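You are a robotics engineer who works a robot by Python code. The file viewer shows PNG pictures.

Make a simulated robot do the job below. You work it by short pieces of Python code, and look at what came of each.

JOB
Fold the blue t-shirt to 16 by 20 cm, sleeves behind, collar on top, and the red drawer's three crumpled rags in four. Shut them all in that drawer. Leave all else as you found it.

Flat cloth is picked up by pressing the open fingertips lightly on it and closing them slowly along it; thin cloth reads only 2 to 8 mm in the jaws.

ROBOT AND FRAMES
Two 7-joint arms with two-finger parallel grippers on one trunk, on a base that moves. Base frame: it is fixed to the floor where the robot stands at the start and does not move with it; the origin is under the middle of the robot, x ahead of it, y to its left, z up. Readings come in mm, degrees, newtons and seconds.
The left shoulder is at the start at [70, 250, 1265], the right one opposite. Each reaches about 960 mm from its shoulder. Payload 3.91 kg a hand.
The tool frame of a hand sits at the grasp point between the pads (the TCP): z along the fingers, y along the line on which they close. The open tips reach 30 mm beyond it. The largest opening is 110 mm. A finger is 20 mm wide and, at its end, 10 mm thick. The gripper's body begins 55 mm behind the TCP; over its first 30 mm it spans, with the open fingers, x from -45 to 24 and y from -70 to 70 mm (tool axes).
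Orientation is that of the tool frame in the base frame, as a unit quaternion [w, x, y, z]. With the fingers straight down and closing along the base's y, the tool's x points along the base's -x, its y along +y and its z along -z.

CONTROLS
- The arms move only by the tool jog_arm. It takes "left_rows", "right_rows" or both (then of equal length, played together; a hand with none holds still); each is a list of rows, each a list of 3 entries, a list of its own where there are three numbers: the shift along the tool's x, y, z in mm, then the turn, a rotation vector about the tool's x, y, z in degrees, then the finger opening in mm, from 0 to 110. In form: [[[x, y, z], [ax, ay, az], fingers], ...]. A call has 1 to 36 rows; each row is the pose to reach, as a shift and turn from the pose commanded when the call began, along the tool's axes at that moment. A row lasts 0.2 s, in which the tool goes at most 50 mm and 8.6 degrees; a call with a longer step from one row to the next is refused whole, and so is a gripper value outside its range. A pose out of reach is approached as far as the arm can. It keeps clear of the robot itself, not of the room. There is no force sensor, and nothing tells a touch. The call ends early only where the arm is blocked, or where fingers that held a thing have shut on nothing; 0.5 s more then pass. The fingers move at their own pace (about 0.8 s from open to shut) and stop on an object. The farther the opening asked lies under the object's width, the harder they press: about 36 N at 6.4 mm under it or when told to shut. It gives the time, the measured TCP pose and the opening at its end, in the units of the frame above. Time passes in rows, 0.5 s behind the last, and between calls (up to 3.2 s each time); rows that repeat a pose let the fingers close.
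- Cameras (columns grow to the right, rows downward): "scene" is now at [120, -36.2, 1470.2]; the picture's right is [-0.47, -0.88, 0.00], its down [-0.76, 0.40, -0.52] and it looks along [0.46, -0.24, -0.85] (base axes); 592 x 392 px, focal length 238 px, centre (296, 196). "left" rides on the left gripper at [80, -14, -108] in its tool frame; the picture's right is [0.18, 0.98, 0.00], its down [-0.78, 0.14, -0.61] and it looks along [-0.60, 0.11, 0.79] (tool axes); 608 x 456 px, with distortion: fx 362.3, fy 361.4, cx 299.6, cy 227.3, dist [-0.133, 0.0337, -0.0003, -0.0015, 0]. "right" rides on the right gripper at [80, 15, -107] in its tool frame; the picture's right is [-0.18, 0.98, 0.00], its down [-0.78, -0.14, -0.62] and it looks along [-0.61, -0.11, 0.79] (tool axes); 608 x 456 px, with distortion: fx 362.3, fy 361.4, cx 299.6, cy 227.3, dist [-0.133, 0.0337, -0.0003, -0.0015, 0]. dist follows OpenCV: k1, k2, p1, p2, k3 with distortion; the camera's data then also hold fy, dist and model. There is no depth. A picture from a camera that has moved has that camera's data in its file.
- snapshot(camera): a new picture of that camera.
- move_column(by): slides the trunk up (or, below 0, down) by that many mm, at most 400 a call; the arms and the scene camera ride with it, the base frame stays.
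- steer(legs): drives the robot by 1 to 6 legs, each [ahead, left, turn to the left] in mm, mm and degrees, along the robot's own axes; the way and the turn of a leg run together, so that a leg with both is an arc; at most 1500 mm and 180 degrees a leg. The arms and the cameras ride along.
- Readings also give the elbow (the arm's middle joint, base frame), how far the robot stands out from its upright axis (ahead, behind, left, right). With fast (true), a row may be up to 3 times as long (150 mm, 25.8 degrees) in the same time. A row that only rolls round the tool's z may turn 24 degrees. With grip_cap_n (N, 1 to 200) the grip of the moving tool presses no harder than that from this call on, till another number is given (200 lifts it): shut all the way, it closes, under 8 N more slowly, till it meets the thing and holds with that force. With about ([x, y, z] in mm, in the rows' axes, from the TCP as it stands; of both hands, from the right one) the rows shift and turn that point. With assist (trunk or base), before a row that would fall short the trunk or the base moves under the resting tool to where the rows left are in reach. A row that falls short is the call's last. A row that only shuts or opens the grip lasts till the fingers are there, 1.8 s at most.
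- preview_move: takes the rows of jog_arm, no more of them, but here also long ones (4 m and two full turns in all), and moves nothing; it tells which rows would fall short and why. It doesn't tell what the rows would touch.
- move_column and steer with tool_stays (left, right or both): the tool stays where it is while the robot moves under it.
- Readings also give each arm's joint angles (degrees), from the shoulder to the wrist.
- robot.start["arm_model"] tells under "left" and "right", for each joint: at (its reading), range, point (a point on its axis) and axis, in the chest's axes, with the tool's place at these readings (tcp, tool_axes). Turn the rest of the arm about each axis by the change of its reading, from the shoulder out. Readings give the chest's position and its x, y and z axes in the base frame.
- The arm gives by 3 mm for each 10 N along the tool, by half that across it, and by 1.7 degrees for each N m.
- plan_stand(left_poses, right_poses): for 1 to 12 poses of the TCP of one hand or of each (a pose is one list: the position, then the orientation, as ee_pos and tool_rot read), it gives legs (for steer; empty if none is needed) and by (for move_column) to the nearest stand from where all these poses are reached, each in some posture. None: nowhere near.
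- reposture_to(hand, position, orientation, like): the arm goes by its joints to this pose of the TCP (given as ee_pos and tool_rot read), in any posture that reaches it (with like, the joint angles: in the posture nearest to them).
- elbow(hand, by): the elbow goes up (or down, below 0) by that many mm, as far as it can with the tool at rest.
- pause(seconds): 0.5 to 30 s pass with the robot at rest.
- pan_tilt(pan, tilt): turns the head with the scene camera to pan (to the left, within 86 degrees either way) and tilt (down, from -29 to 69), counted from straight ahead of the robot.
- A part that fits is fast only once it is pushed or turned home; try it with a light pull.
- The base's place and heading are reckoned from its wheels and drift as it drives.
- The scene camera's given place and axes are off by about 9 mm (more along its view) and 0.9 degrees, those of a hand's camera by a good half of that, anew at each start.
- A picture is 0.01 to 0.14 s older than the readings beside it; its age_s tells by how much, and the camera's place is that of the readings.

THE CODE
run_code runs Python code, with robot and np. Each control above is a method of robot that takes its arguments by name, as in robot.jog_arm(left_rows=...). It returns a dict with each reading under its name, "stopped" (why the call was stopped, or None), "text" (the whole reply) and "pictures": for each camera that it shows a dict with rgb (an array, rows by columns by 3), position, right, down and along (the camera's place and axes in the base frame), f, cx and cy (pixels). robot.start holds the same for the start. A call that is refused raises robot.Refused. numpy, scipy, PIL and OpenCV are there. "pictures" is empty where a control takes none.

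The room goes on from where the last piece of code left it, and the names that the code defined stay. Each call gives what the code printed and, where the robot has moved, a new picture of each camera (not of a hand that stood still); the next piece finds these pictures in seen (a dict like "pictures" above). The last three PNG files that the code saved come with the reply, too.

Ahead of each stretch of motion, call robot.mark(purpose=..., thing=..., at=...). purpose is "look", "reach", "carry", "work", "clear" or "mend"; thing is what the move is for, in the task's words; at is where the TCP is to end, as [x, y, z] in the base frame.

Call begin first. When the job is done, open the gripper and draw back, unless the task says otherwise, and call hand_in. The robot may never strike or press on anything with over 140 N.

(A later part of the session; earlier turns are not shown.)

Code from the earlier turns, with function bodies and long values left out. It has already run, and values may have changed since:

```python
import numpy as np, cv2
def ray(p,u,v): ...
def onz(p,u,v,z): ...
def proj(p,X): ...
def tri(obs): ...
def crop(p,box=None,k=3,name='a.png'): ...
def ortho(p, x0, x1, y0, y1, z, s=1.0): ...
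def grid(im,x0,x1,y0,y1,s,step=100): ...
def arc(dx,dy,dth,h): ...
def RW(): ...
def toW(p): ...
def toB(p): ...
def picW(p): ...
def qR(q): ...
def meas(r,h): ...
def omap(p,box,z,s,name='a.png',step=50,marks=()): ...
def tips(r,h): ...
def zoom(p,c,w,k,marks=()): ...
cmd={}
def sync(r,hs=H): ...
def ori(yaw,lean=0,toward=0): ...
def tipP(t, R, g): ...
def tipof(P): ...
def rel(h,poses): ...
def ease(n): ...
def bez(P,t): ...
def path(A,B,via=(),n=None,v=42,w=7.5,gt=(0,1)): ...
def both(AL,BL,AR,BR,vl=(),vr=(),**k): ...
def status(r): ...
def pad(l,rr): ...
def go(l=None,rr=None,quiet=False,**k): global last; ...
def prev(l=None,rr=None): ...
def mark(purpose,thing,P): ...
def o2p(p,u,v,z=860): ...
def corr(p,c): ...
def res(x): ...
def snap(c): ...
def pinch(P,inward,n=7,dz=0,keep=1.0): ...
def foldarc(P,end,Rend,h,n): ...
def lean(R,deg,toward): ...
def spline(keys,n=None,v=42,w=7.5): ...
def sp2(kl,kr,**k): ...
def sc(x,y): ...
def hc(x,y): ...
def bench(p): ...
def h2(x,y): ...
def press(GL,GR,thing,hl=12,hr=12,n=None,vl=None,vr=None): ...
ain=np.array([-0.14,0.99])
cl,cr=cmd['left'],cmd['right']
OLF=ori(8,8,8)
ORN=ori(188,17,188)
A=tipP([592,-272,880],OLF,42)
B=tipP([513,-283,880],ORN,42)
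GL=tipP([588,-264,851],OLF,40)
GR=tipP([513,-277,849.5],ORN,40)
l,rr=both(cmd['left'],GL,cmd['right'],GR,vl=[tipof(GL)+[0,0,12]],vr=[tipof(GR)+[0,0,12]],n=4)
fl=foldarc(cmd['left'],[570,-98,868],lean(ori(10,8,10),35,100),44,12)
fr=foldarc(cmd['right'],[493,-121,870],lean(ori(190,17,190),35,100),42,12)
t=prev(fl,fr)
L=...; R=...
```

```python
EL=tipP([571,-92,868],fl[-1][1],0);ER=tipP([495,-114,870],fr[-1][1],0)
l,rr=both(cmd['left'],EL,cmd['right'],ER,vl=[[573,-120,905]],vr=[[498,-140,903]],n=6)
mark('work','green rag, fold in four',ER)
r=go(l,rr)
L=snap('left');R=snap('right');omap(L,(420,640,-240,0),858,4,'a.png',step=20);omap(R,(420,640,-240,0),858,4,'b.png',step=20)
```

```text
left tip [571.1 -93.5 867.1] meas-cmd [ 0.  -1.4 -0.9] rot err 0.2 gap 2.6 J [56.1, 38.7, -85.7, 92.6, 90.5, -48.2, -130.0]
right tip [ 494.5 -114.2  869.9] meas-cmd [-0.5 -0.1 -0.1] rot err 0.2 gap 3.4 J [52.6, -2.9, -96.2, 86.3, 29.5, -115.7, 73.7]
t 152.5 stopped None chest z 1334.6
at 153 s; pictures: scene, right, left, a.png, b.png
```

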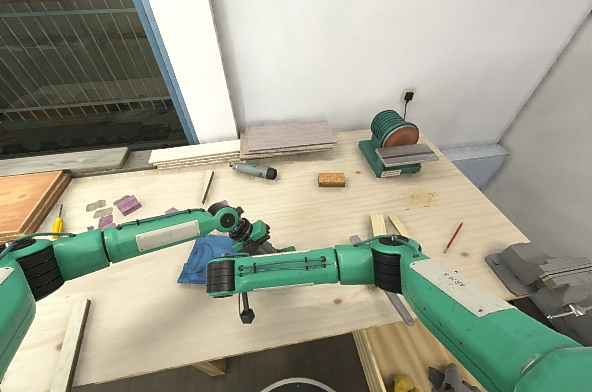

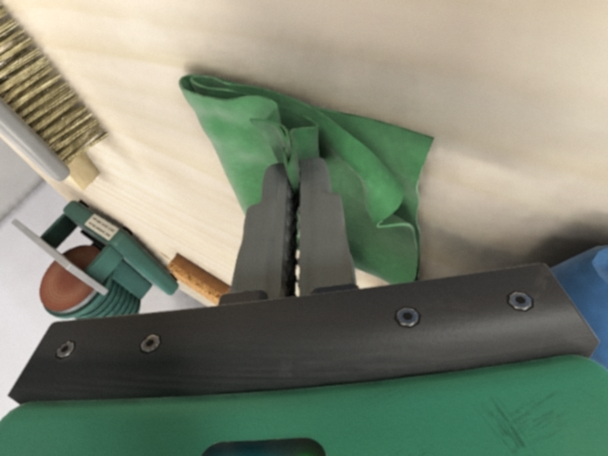

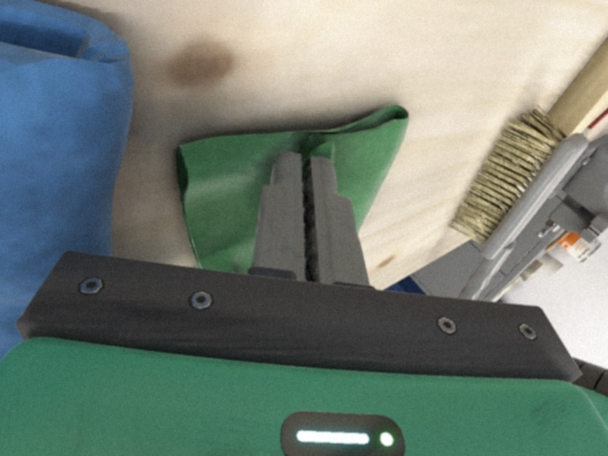

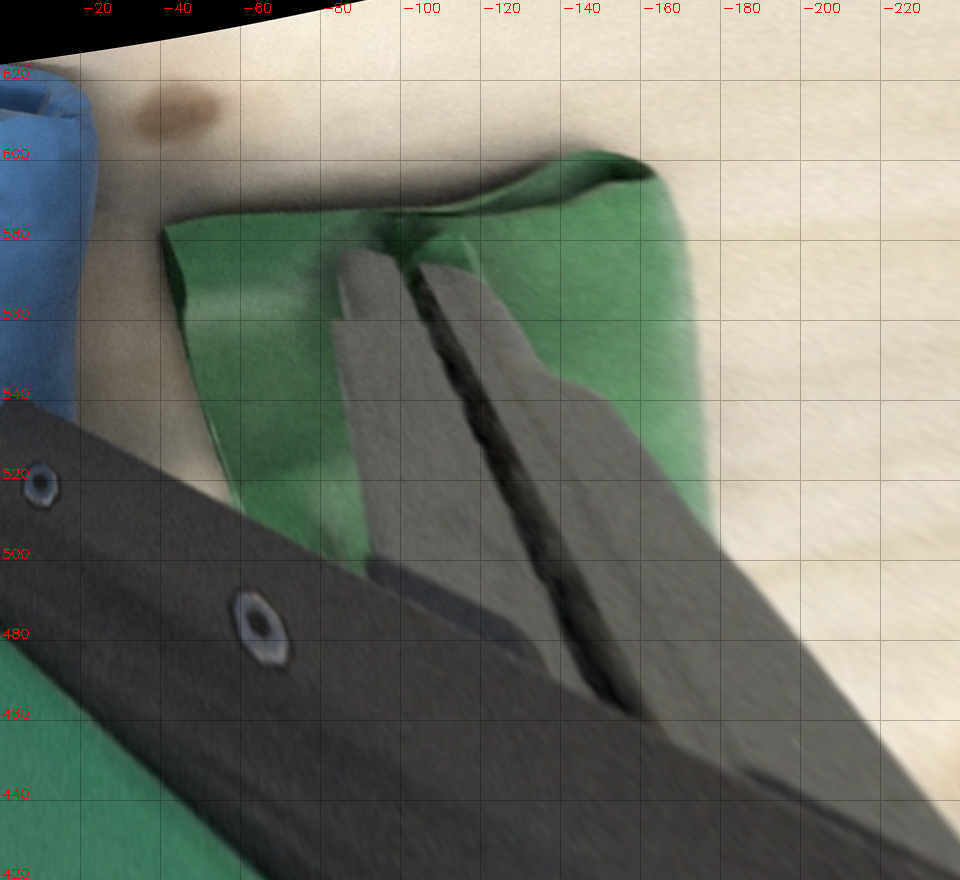

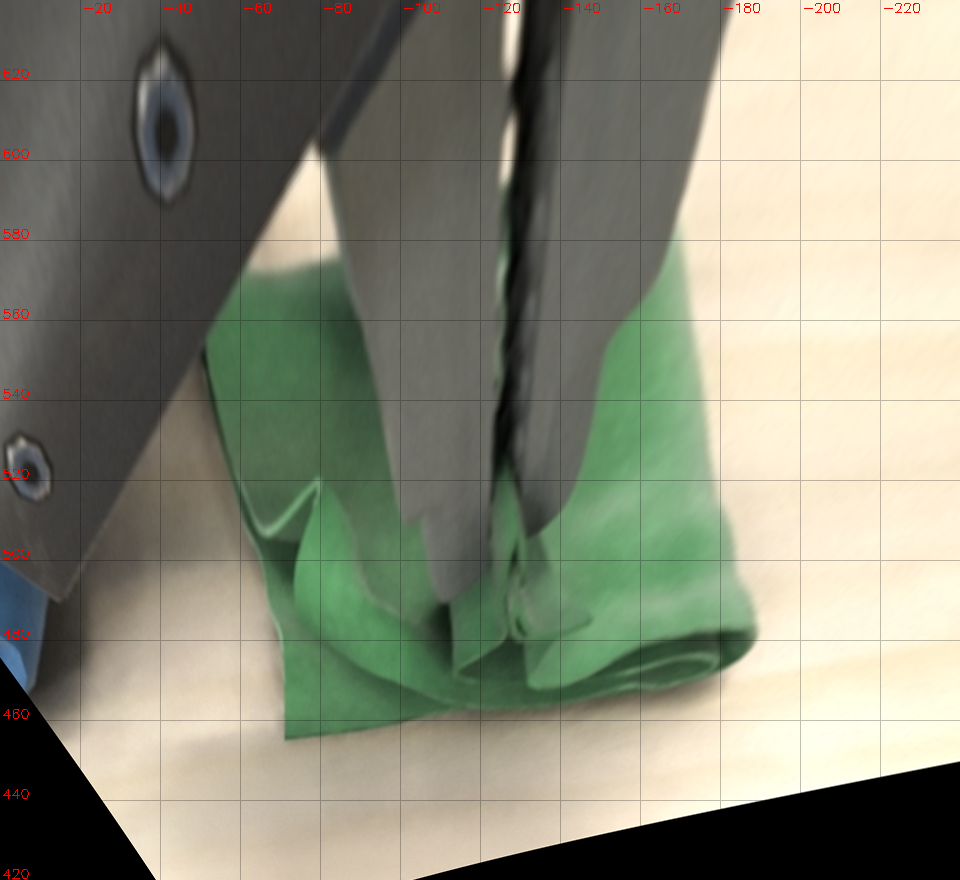

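```python
cl,cr=cmd['left'],cmd['right']
O1=lean(ori(10,8,10),8,100);O2=lean(ori(190,17,190),8,100)
A2=tipP([571,-95,868],O1,46);B2=tipP([495,-117,869],O2,46)
l,rr=sp2([cl,tipP([571,-92,873],lean(ori(10,8,10),25,100),24),A2],[cr,tipP([495,-114,875],lean(ori(190,17,190),25,100),24),B2])
t=prev(l,rr);print(len(l),t)
if 'every row' in t:
    mark('clear','green rag',B2)
    r=go(l,rr)
    L=snap('left');R=snap('right');crop(L,(120,40,480,300),3,'a.png');crop(R,(120,40,480,300),3,'b.png')
```

```text
5 every row is in reach
left tip [571.  -96.4 867.8] meas-cmd [ 0.  -1.3 -0.2] rot err 0.3 gap 46.6 J [67.4, 27.7, -95.8, 89.7, 79.9, -68.6, -107.9]
right tip [ 495.1 -117.2  868.4] meas-cmd [ 0.1 -0.1 -0.6] rot err 0.3 gap 46.4 J [51.6, 10.7, -89.6, 100.9, 33.2, -95.3, 78.0]
t 154.7 stopped None chest z 1334.8
at 155 s; pictures: scene, right, left, a.png, b.png
```

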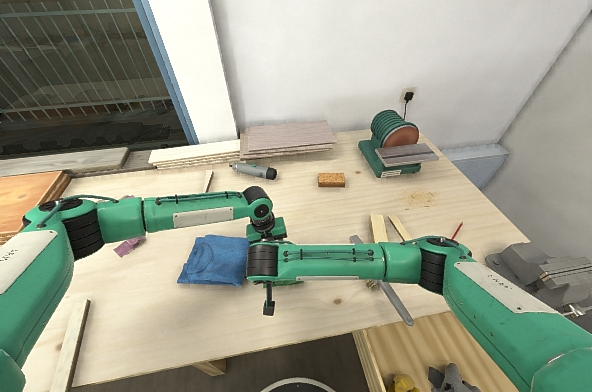

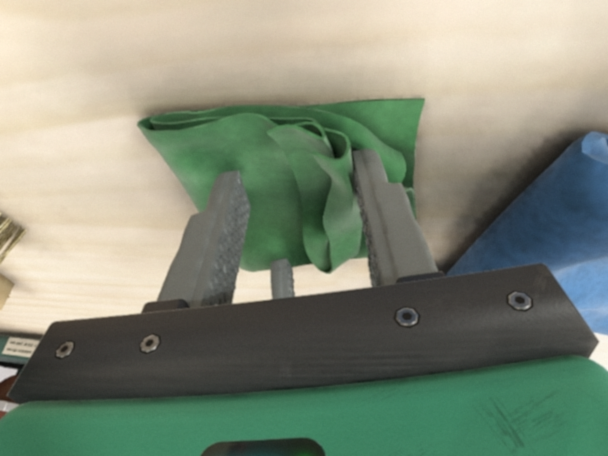

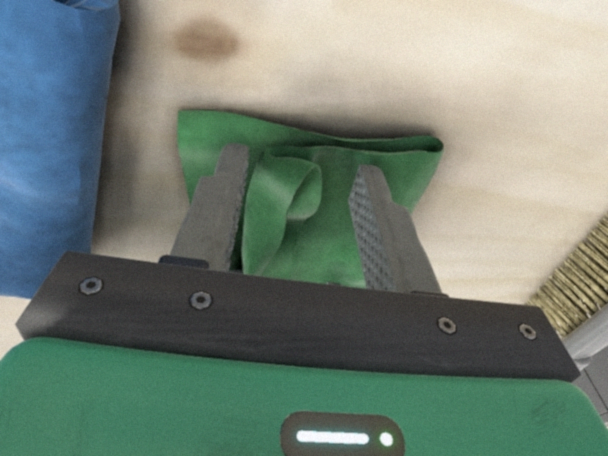

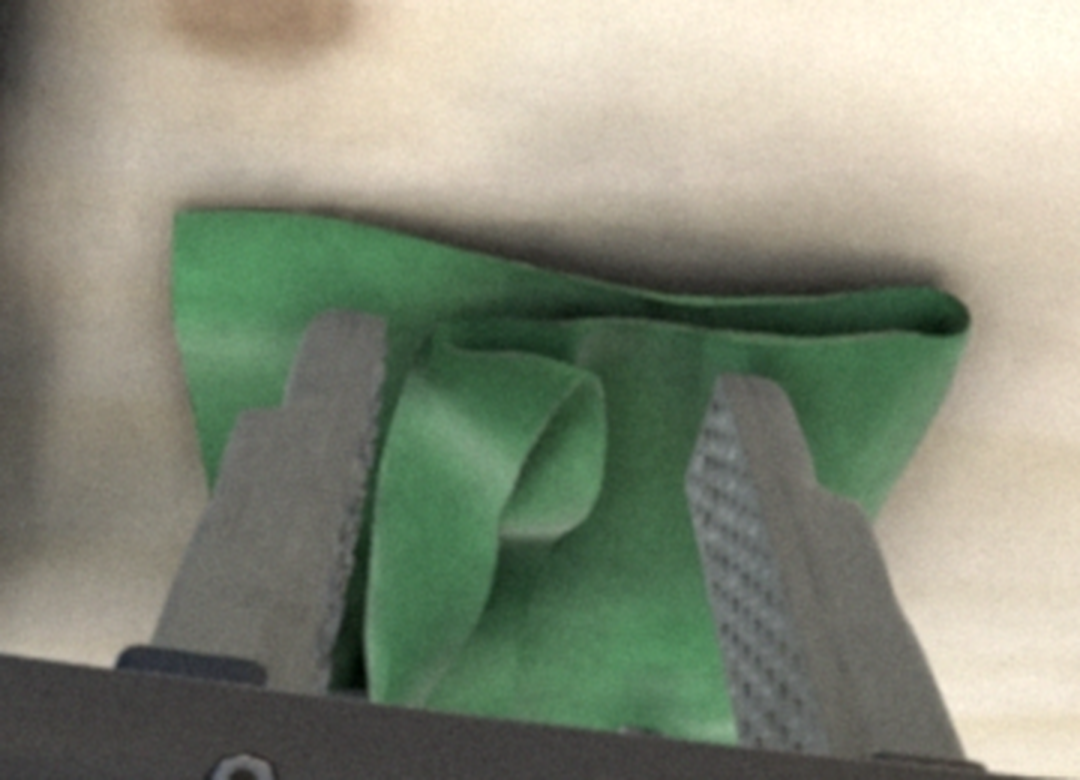

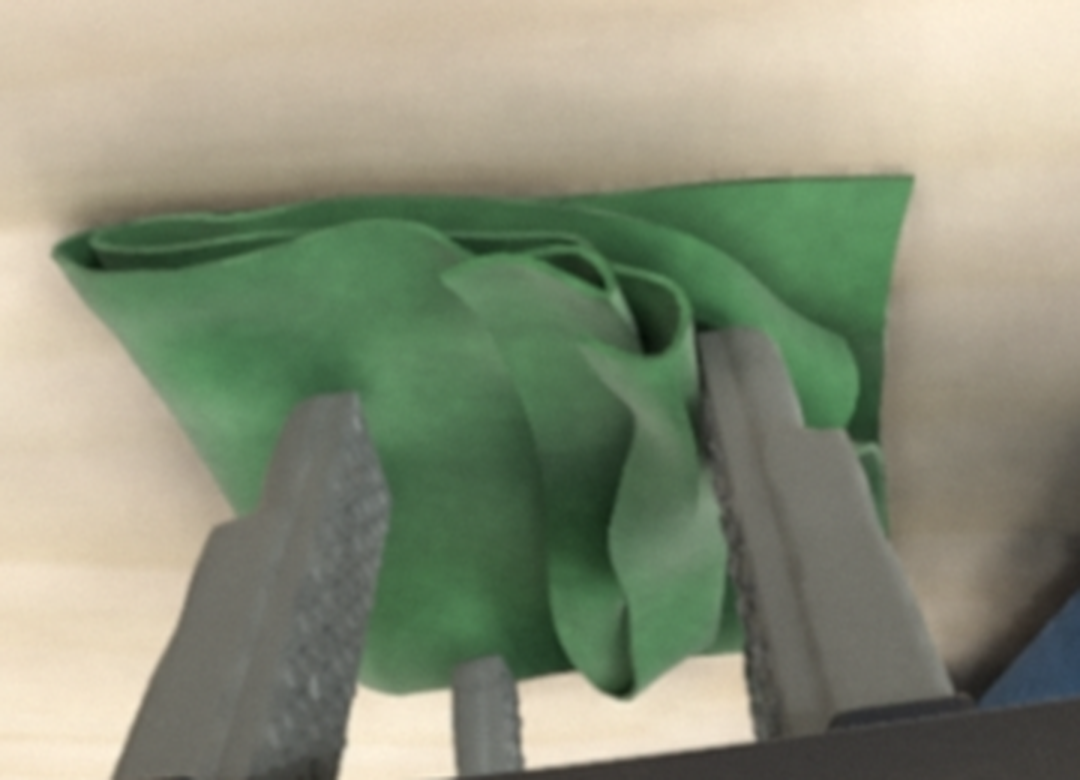

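```python
def fingP(t,R,g,side):
    """pose that puts the inner tip edge of the finger lying toward 'side' at t"""
    y=R.apply([0,1.,0]); s=np.sign(y[:2]@np.array(side[:2],float))
    return tipP(np.array(t,float)-s*y*g/2,R,g)
O1=lean(ori(10,8,10),24,-80);O2=lean(ori(190,17,190),24,-80)
kl=[cmd['left'],fingP([575,-120,866],O1,62,-ain),fingP([571,-95,864.5],O1,66,-ain),fingP([566,-58,865],O1,70,-ain),fingP([563,-42,890],O1,70,-ain)]
kr=[cmd['right'],fingP([499,-144,865],O2,62,-ain),fingP([495,-117,863.5],O2,66,-ain),fingP([490,-78,864],O2,70,-ain),fingP([487,-62,890],O2,70,-ain)]
l1,r1=both(kl[0],kl[1],kr[0],kr[1]);l2,r2=sp2(kl[1:],kr[1:],v=16)
A3=tipP([590,40,990],ori(40),50);B3=tipP([520,-190,940],ori(190,5,190),44)
l3,r3=sp2([kl[-1],tipP([568,0,950],ori(15,8,-60),60),A3],[kr[-1],tipP([485,-70,945],ori(190,17,200),60),B3])
t=prev(l1+l2+l3,r1+r2+r3);print(len(l1),len(l2),len(l3),t)
if 'every row' in t:
    mark('work','green rag, smooth the folded end',kr[-1])
    r=go(l1+l2,r1+r2)
    L=snap('left');R=snap('right');crop(L,(120,0,480,300),3,'a.png');crop(R,(120,0,480,300),3,'b.png')
```

```text
6 8 8 every row is in reach
left tip [557.6 -11.6 904. ] meas-cmd [ 0.2 -1.1 -0.2] rot err 0.2 gap 69.2 J [76.2, 22.7, -105.3, 88.1, 80.7, -94.2, -99.5]
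right tip [481.2 -31.5 903.8] meas-cmd [-0.1 -0.9 -0.3] rot err 0.4 gap 70.0 J [45.5, 14.0, -80.1, 105.1, 36.9, -70.8, 78.9]
t 158.0 stopped None chest z 1334.7
at 158 s; pictures: scene, right, left, a.png, b.png
```

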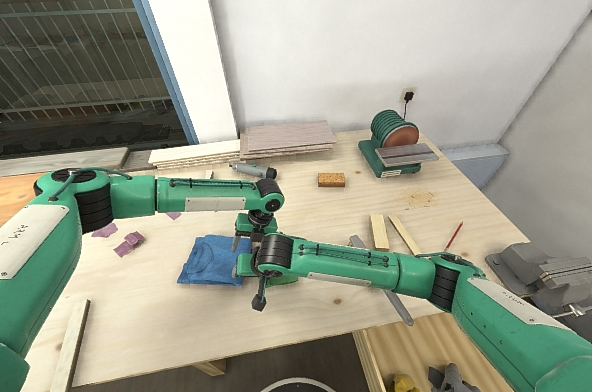

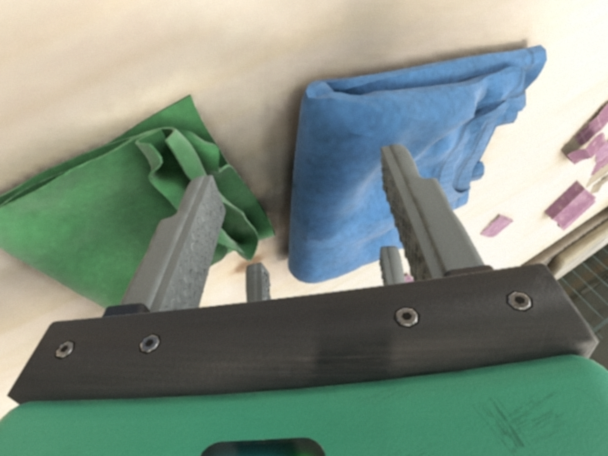

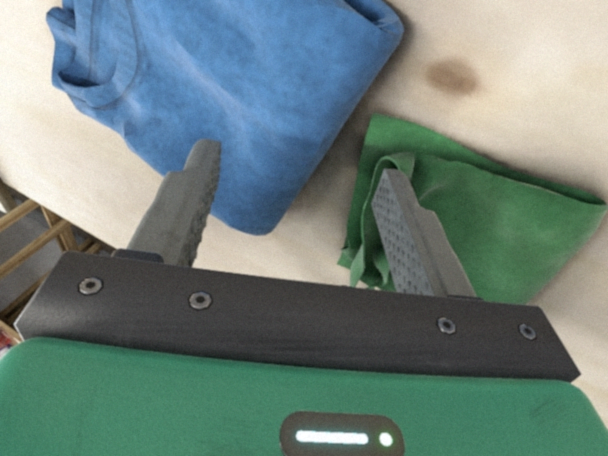

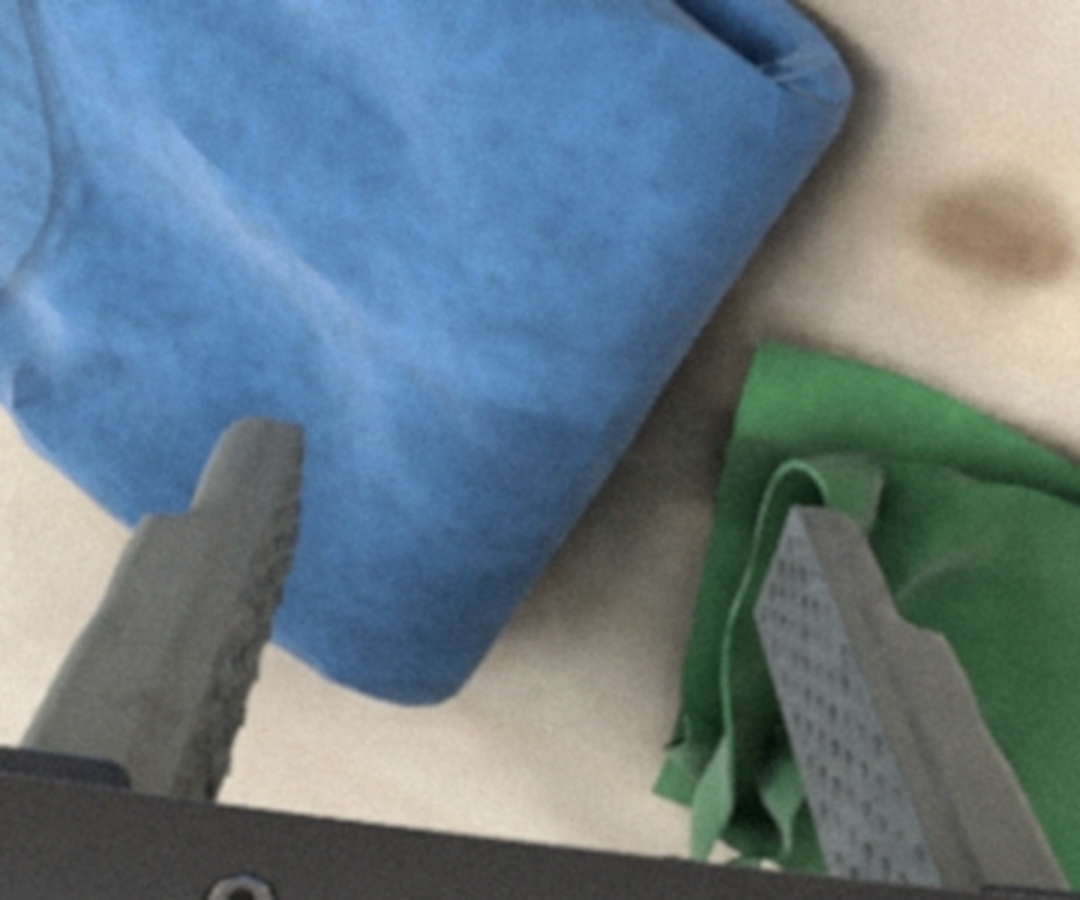

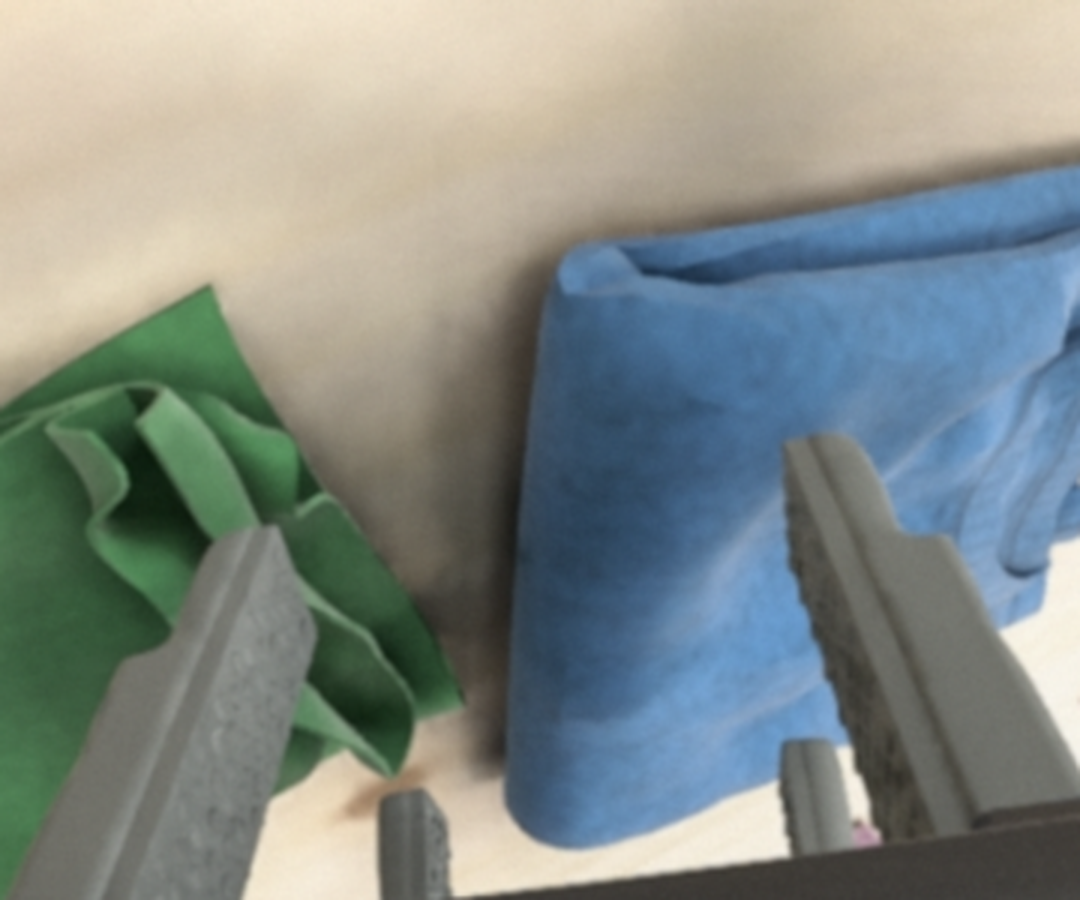

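```python
A3=tipP([560,-10,985],ori(60),70);B3=tipP([520,-200,965],ori(190,5,190),60)
l3,r3=sp2([cmd['left'],tipP([560,-8,950],ori(25,8,-60),70),A3],[cmd['right'],tipP([485,-70,945],ori(190,17,220),65),B3])
t=prev(l3,r3);print(len(l3),t)
mark('clear','green rag',B3)
r=go(l3,r3)
S=snap('scene');L=snap('left');R=snap('right');box=(430,630,-220,0)
omap(S,box,858,4,'a.png',step=20);crop(L,None,2,'b.png');crop(R,None,2,'c.png')
```

```text
10 every row is in reach
left tip [560.2 -10.7 984.2] meas-cmd [ 0.1 -0.6 -0.8] rot err 0.3 gap 69.2 J [77.6, 39.5, -94.2, 107.7, 76.9, -81.2, -50.4]
right tip [ 520.4 -200.8  964.6] meas-cmd [ 0.4 -0.7 -0.4] rot err 0.2 gap 61.0 J [58.2, 24.5, -77.0, 109.5, 57.5, -96.3, 69.1]
t 160.8 stopped None chest z 1335.7
at 161 s; pictures: scene, right, left, a.png, b.png, c.png
```

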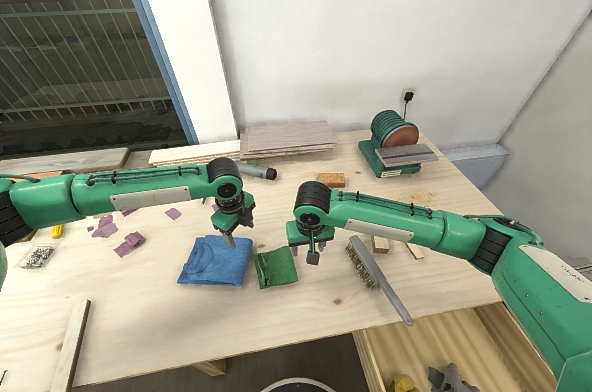

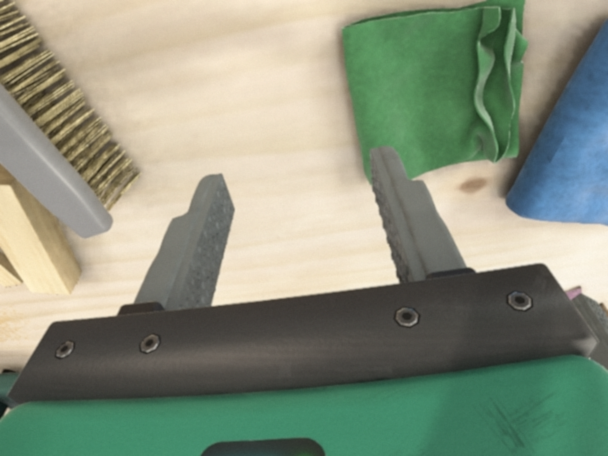

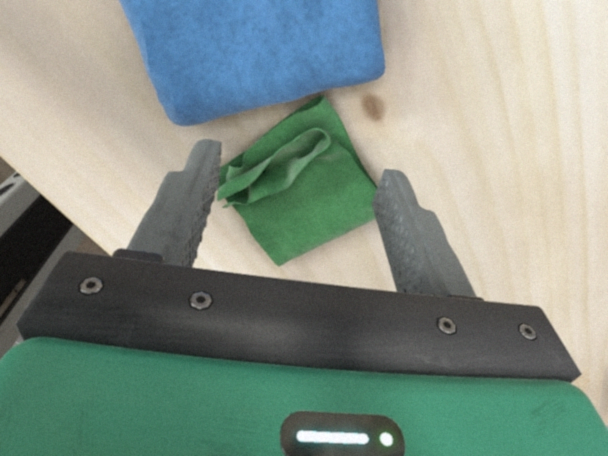

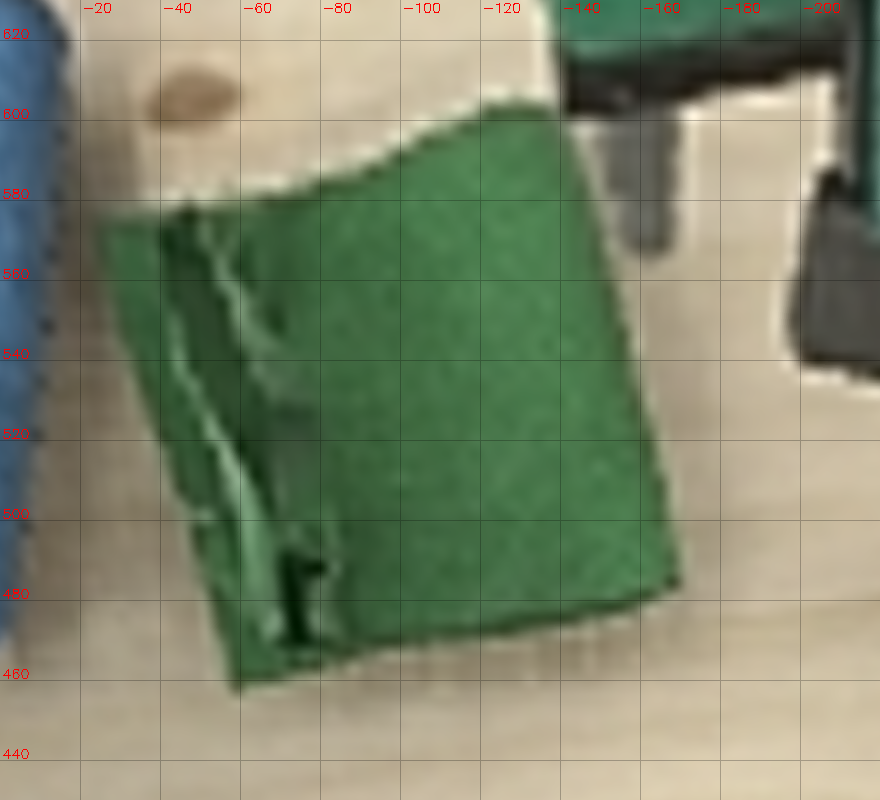

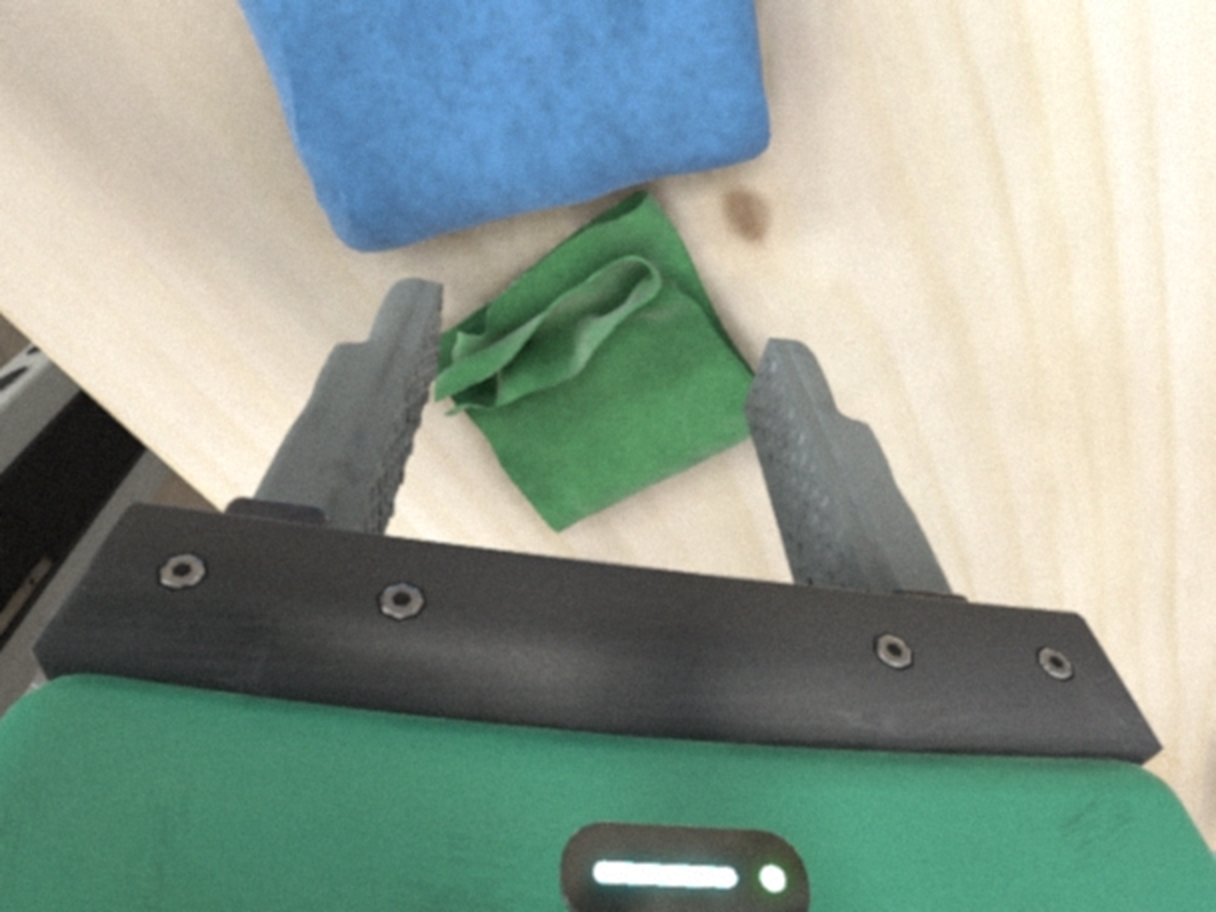

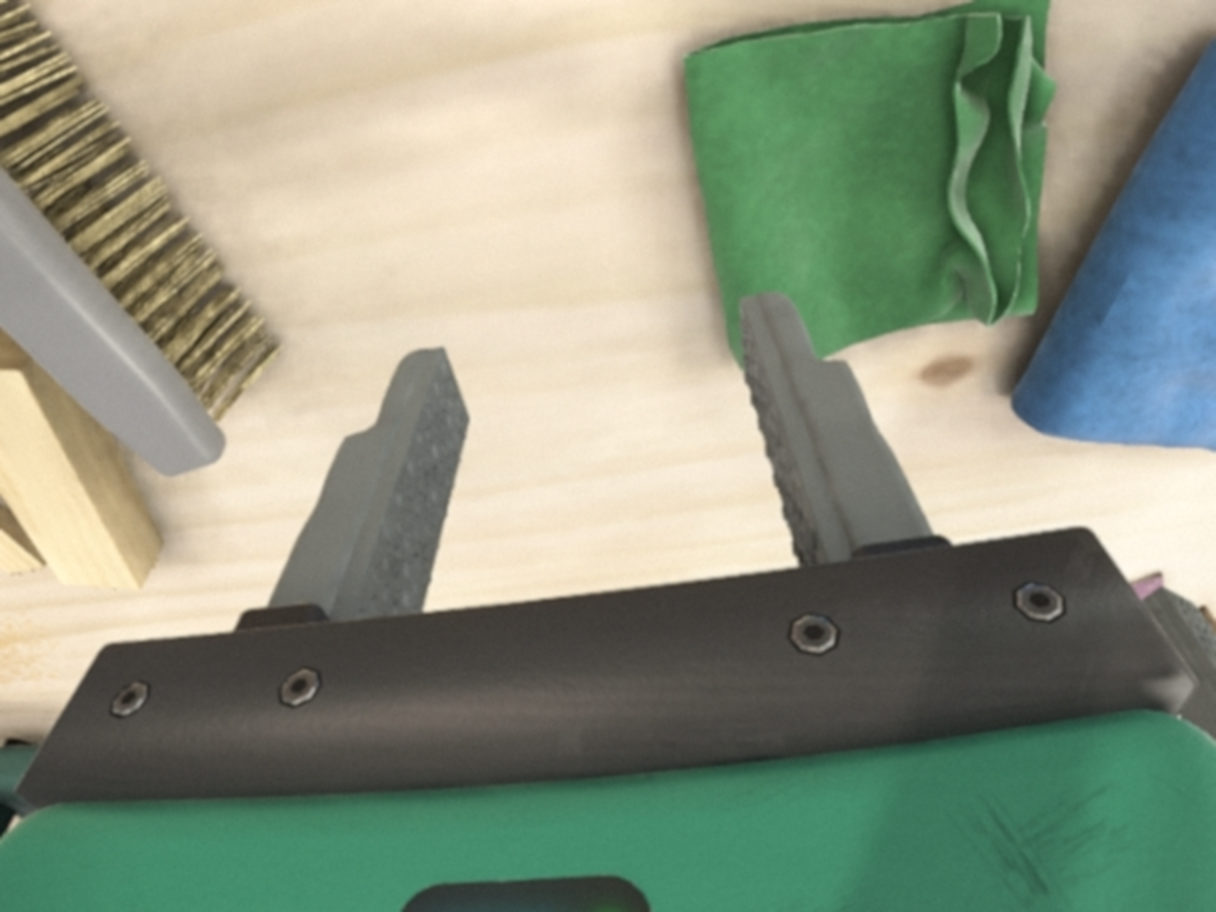

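```python
omap(R,(460,630,-200,-20),857,5,'a.png',step=20)
n_in=np.array([-0.25,0.968,0]);t_al=np.array([0.968,0.25,0])
OC=ori(194.5)
edge=np.array([543,-155,0.])
GR=tipP(edge+n_in*15+[0,0,849],lean(OC,2.5,-75.5),38)
r=press(None,GR,'green rag, folded edge')
```

```text
left tip [559.9 -10.7 984.5] meas-cmd [-0.2 -0.6 -0.5] rot err 0.2 gap 69.2 J [77.7, 39.5, -94.2, 107.8, 77.0, -81.3, -50.5]
right tip [ 538.9 -140.7  850.9] meas-cmd [-0.4 -0.1  1.9] rot err 0.2 gap 38.2 J [53.0, 14.7, -81.7, 89.0, 55.4, -85.2, 58.0]
t 162.2 stopped None chest z 1334.8
at 162 s; pictures: scene, right, a.png
```

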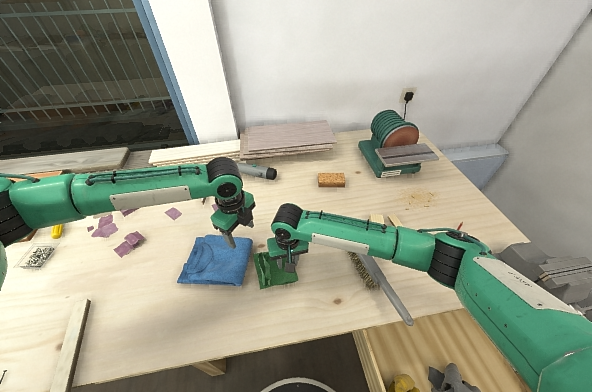

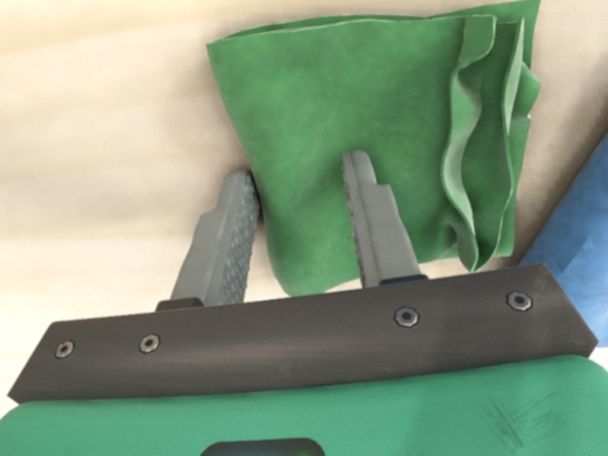

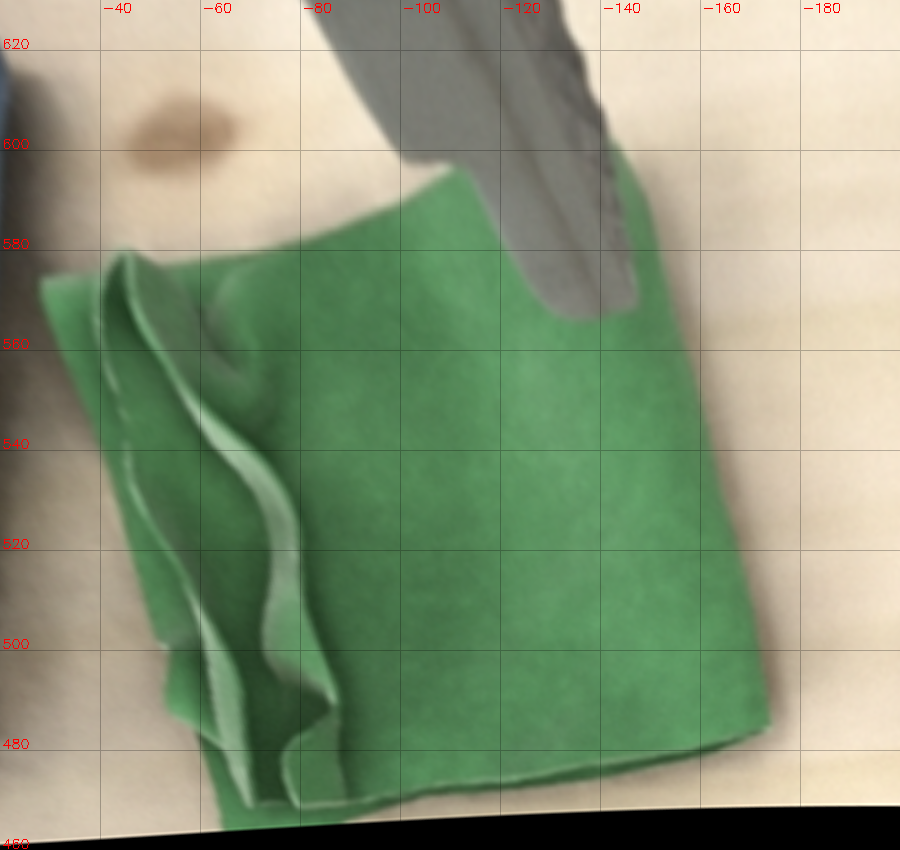

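```python
G2=tipP(tipof(GR)+[0,0,-2],lean(OC,1.0,-75.5),38)
mark('work','green rag, pinch the folded edge',G2)
r=go(None,[G2]+pinch(G2,n_in[:2],n=8))
R=snap('right');crop(R,(140,0,580,320),2.5,'a.png')
```

```text
left tip [559.9 -11.  984.5] meas-cmd [-0.2 -1.  -0.5] rot err 0.2 gap 69.2 J [77.7, 39.5, -94.2, 107.7, 77.0, -81.3, -50.6]
right tip [ 536.  -124.3  851.3] meas-cmd [ 1.1 -0.8  4.3] rot err 0.2 gap 7.0 J [53.2, 11.9, -82.2, 87.3, 54.6, -86.7, 59.1]
t 169.1 stopped None chest z 1334.7
at 169 s; pictures: scene, right, a.png
```

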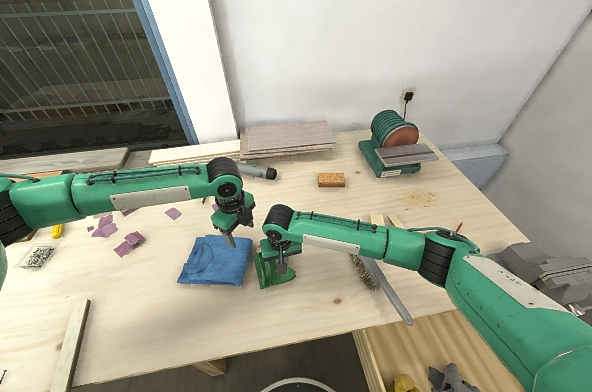

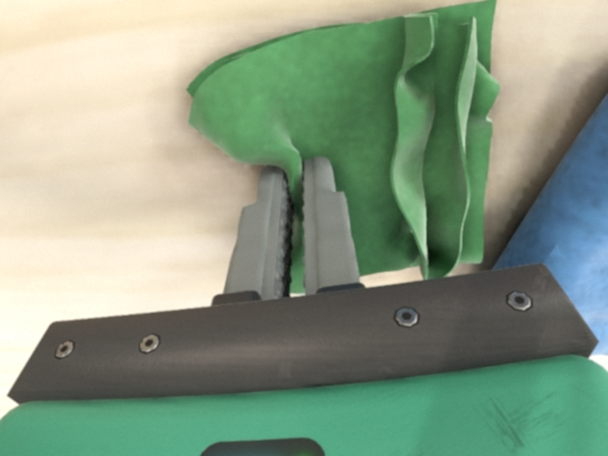

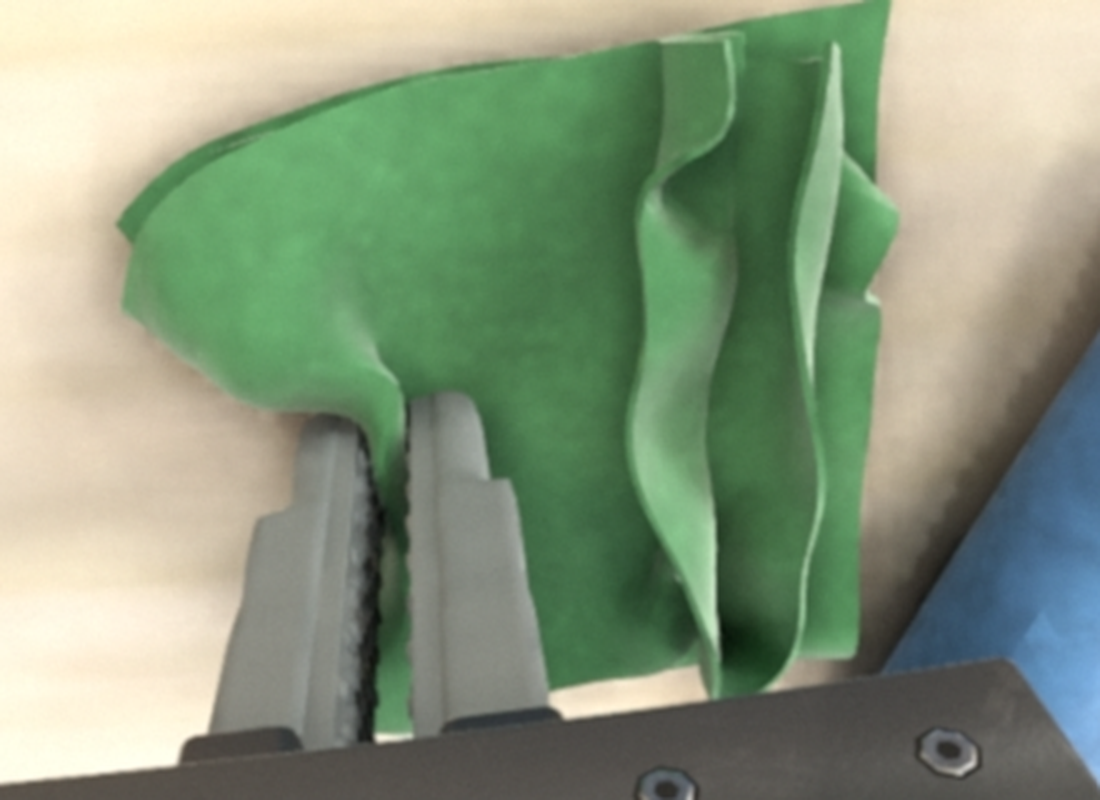

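```python
J0=np.array([536,-124,0.]);J1=J0-n_in*30;J2=J0-n_in*98
R1=tipP(J1+[0,0,862],lean(OC,33,-75.5),0);R2=tipP(J2+[0,0,860],lean(OC,12,-75.5),0)
OI=ori(104.5,33,104.5)
Lc=J1+n_in*28
L0=tipP(Lc+[0,0,905],OI,54);L1=tipP(Lc+[0,0,859],OI,54)
la=spline([cmd['left'],tipP(Lc+n_in*12+[0,0,925],OI,54),L0]);ra=path(cmd['right'],R1,via=[J0+[0,0,860]],n=len(la))
lb=path(L0,L1,n=4);rb=[R1]*4
rc=path(R1,R2,n=9);lc=[L1]*9
t=prev(la+lb+lc,ra+rb+rc);print(len(la),t)
if 'every row' in t:
    mark('work','green rag, smooth the folded end',L1)
    r=go(la+lb,ra+rb)
    crop(snap('left'),None,2,'a.png')
```

```text
10 every row is in reach
left tip [ 536.2 -127.6  860.7] meas-cmd [-0.3 -1.6  1.6] rot err 0.2 gap 54.2 J [52.7, 38.1, -87.4, 103.5, 61.6, -44.6, -9.7]
right tip [ 543.1 -152.6  861.6] meas-cmd [-0.5  0.4 -0.4] rot err 0.2 gap 3.4 J [43.8, 25.7, -68.5, 90.2, 74.9, -66.3, 36.9]
t 172.9 stopped None chest z 1334.8
at 173 s; pictures: scene, right, left, a.png
```

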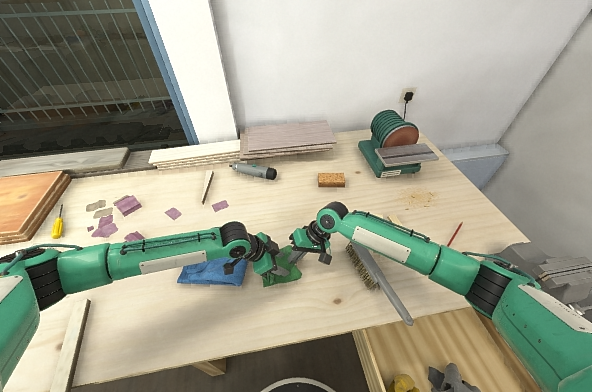

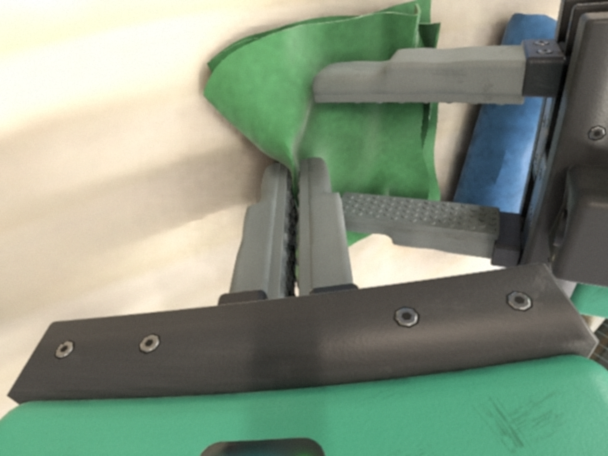

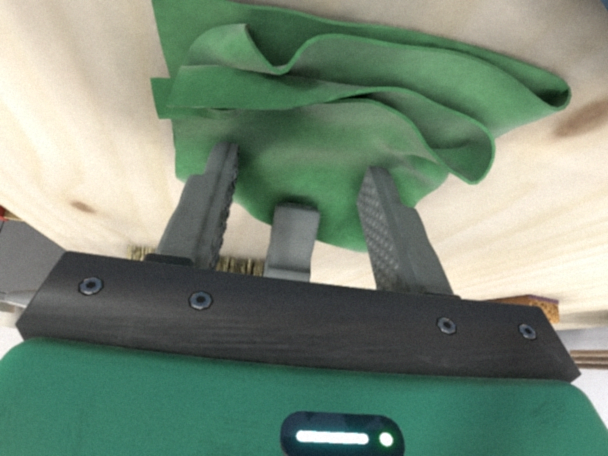

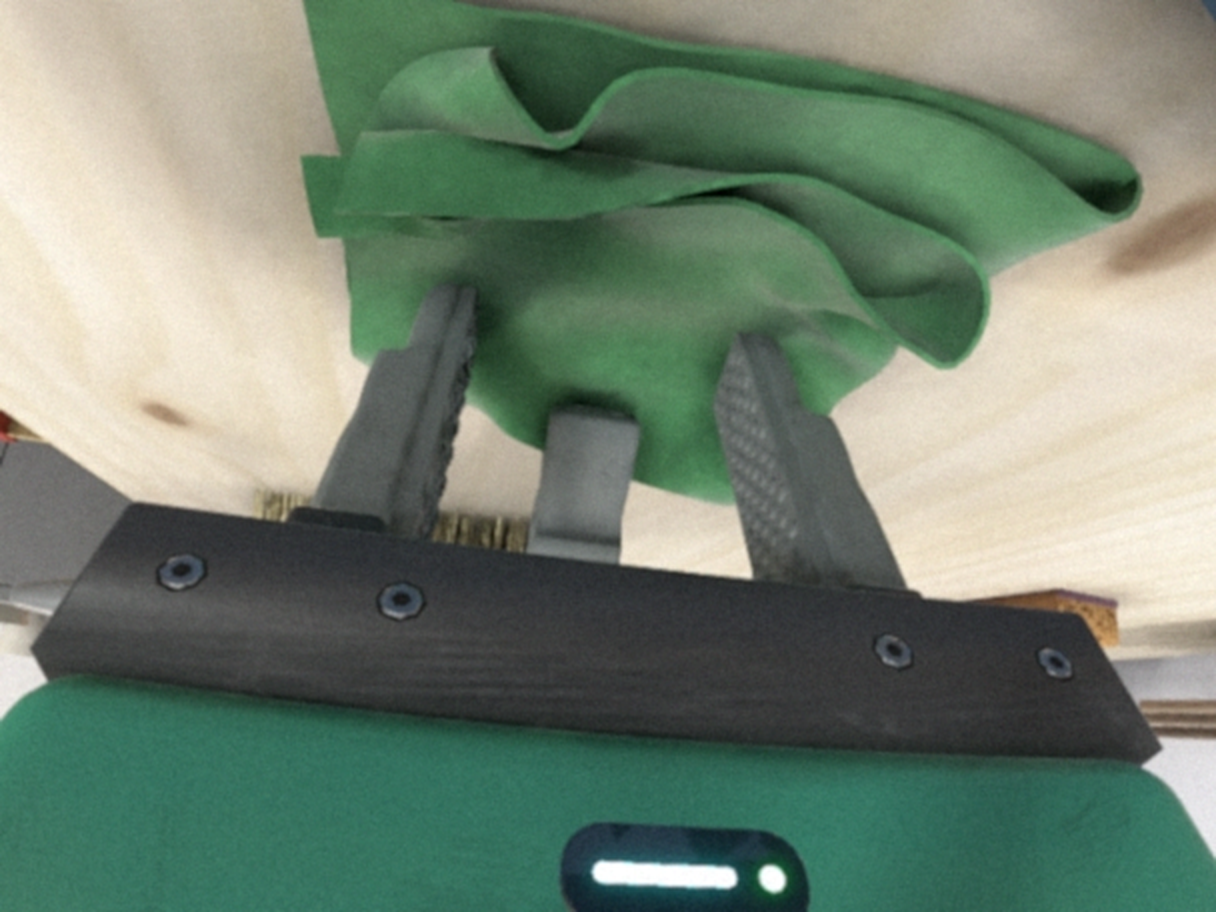

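```python
L2=tipP(Lc+[0,0,860],OI,54)
mark('work','green rag, smooth the folded end',R2)
r=go([L2]*9,rc)
L=snap('left');R=snap('right');crop(L,None,2,'a.png');crop(R,None,2,'b.png')
```

```text
left tip [ 536.7 -129.5  861.8] meas-cmd [ 0.1 -3.3  1.6] rot err 0.6 gap 54.2 J [52.7, 38.0, -87.3, 103.6, 61.3, -44.4, -9.4]
right tip [ 559.8 -216.8  859.4] meas-cmd [-0.6  1.8 -0.6] rot err 0.5 gap 3.6 J [50.2, 27.2, -74.6, 92.9, 63.5, -78.1, 46.2]
t 175.1 stopped None chest z 1334.8
at 175 s; pictures: scene, right, a.png, b.png
```

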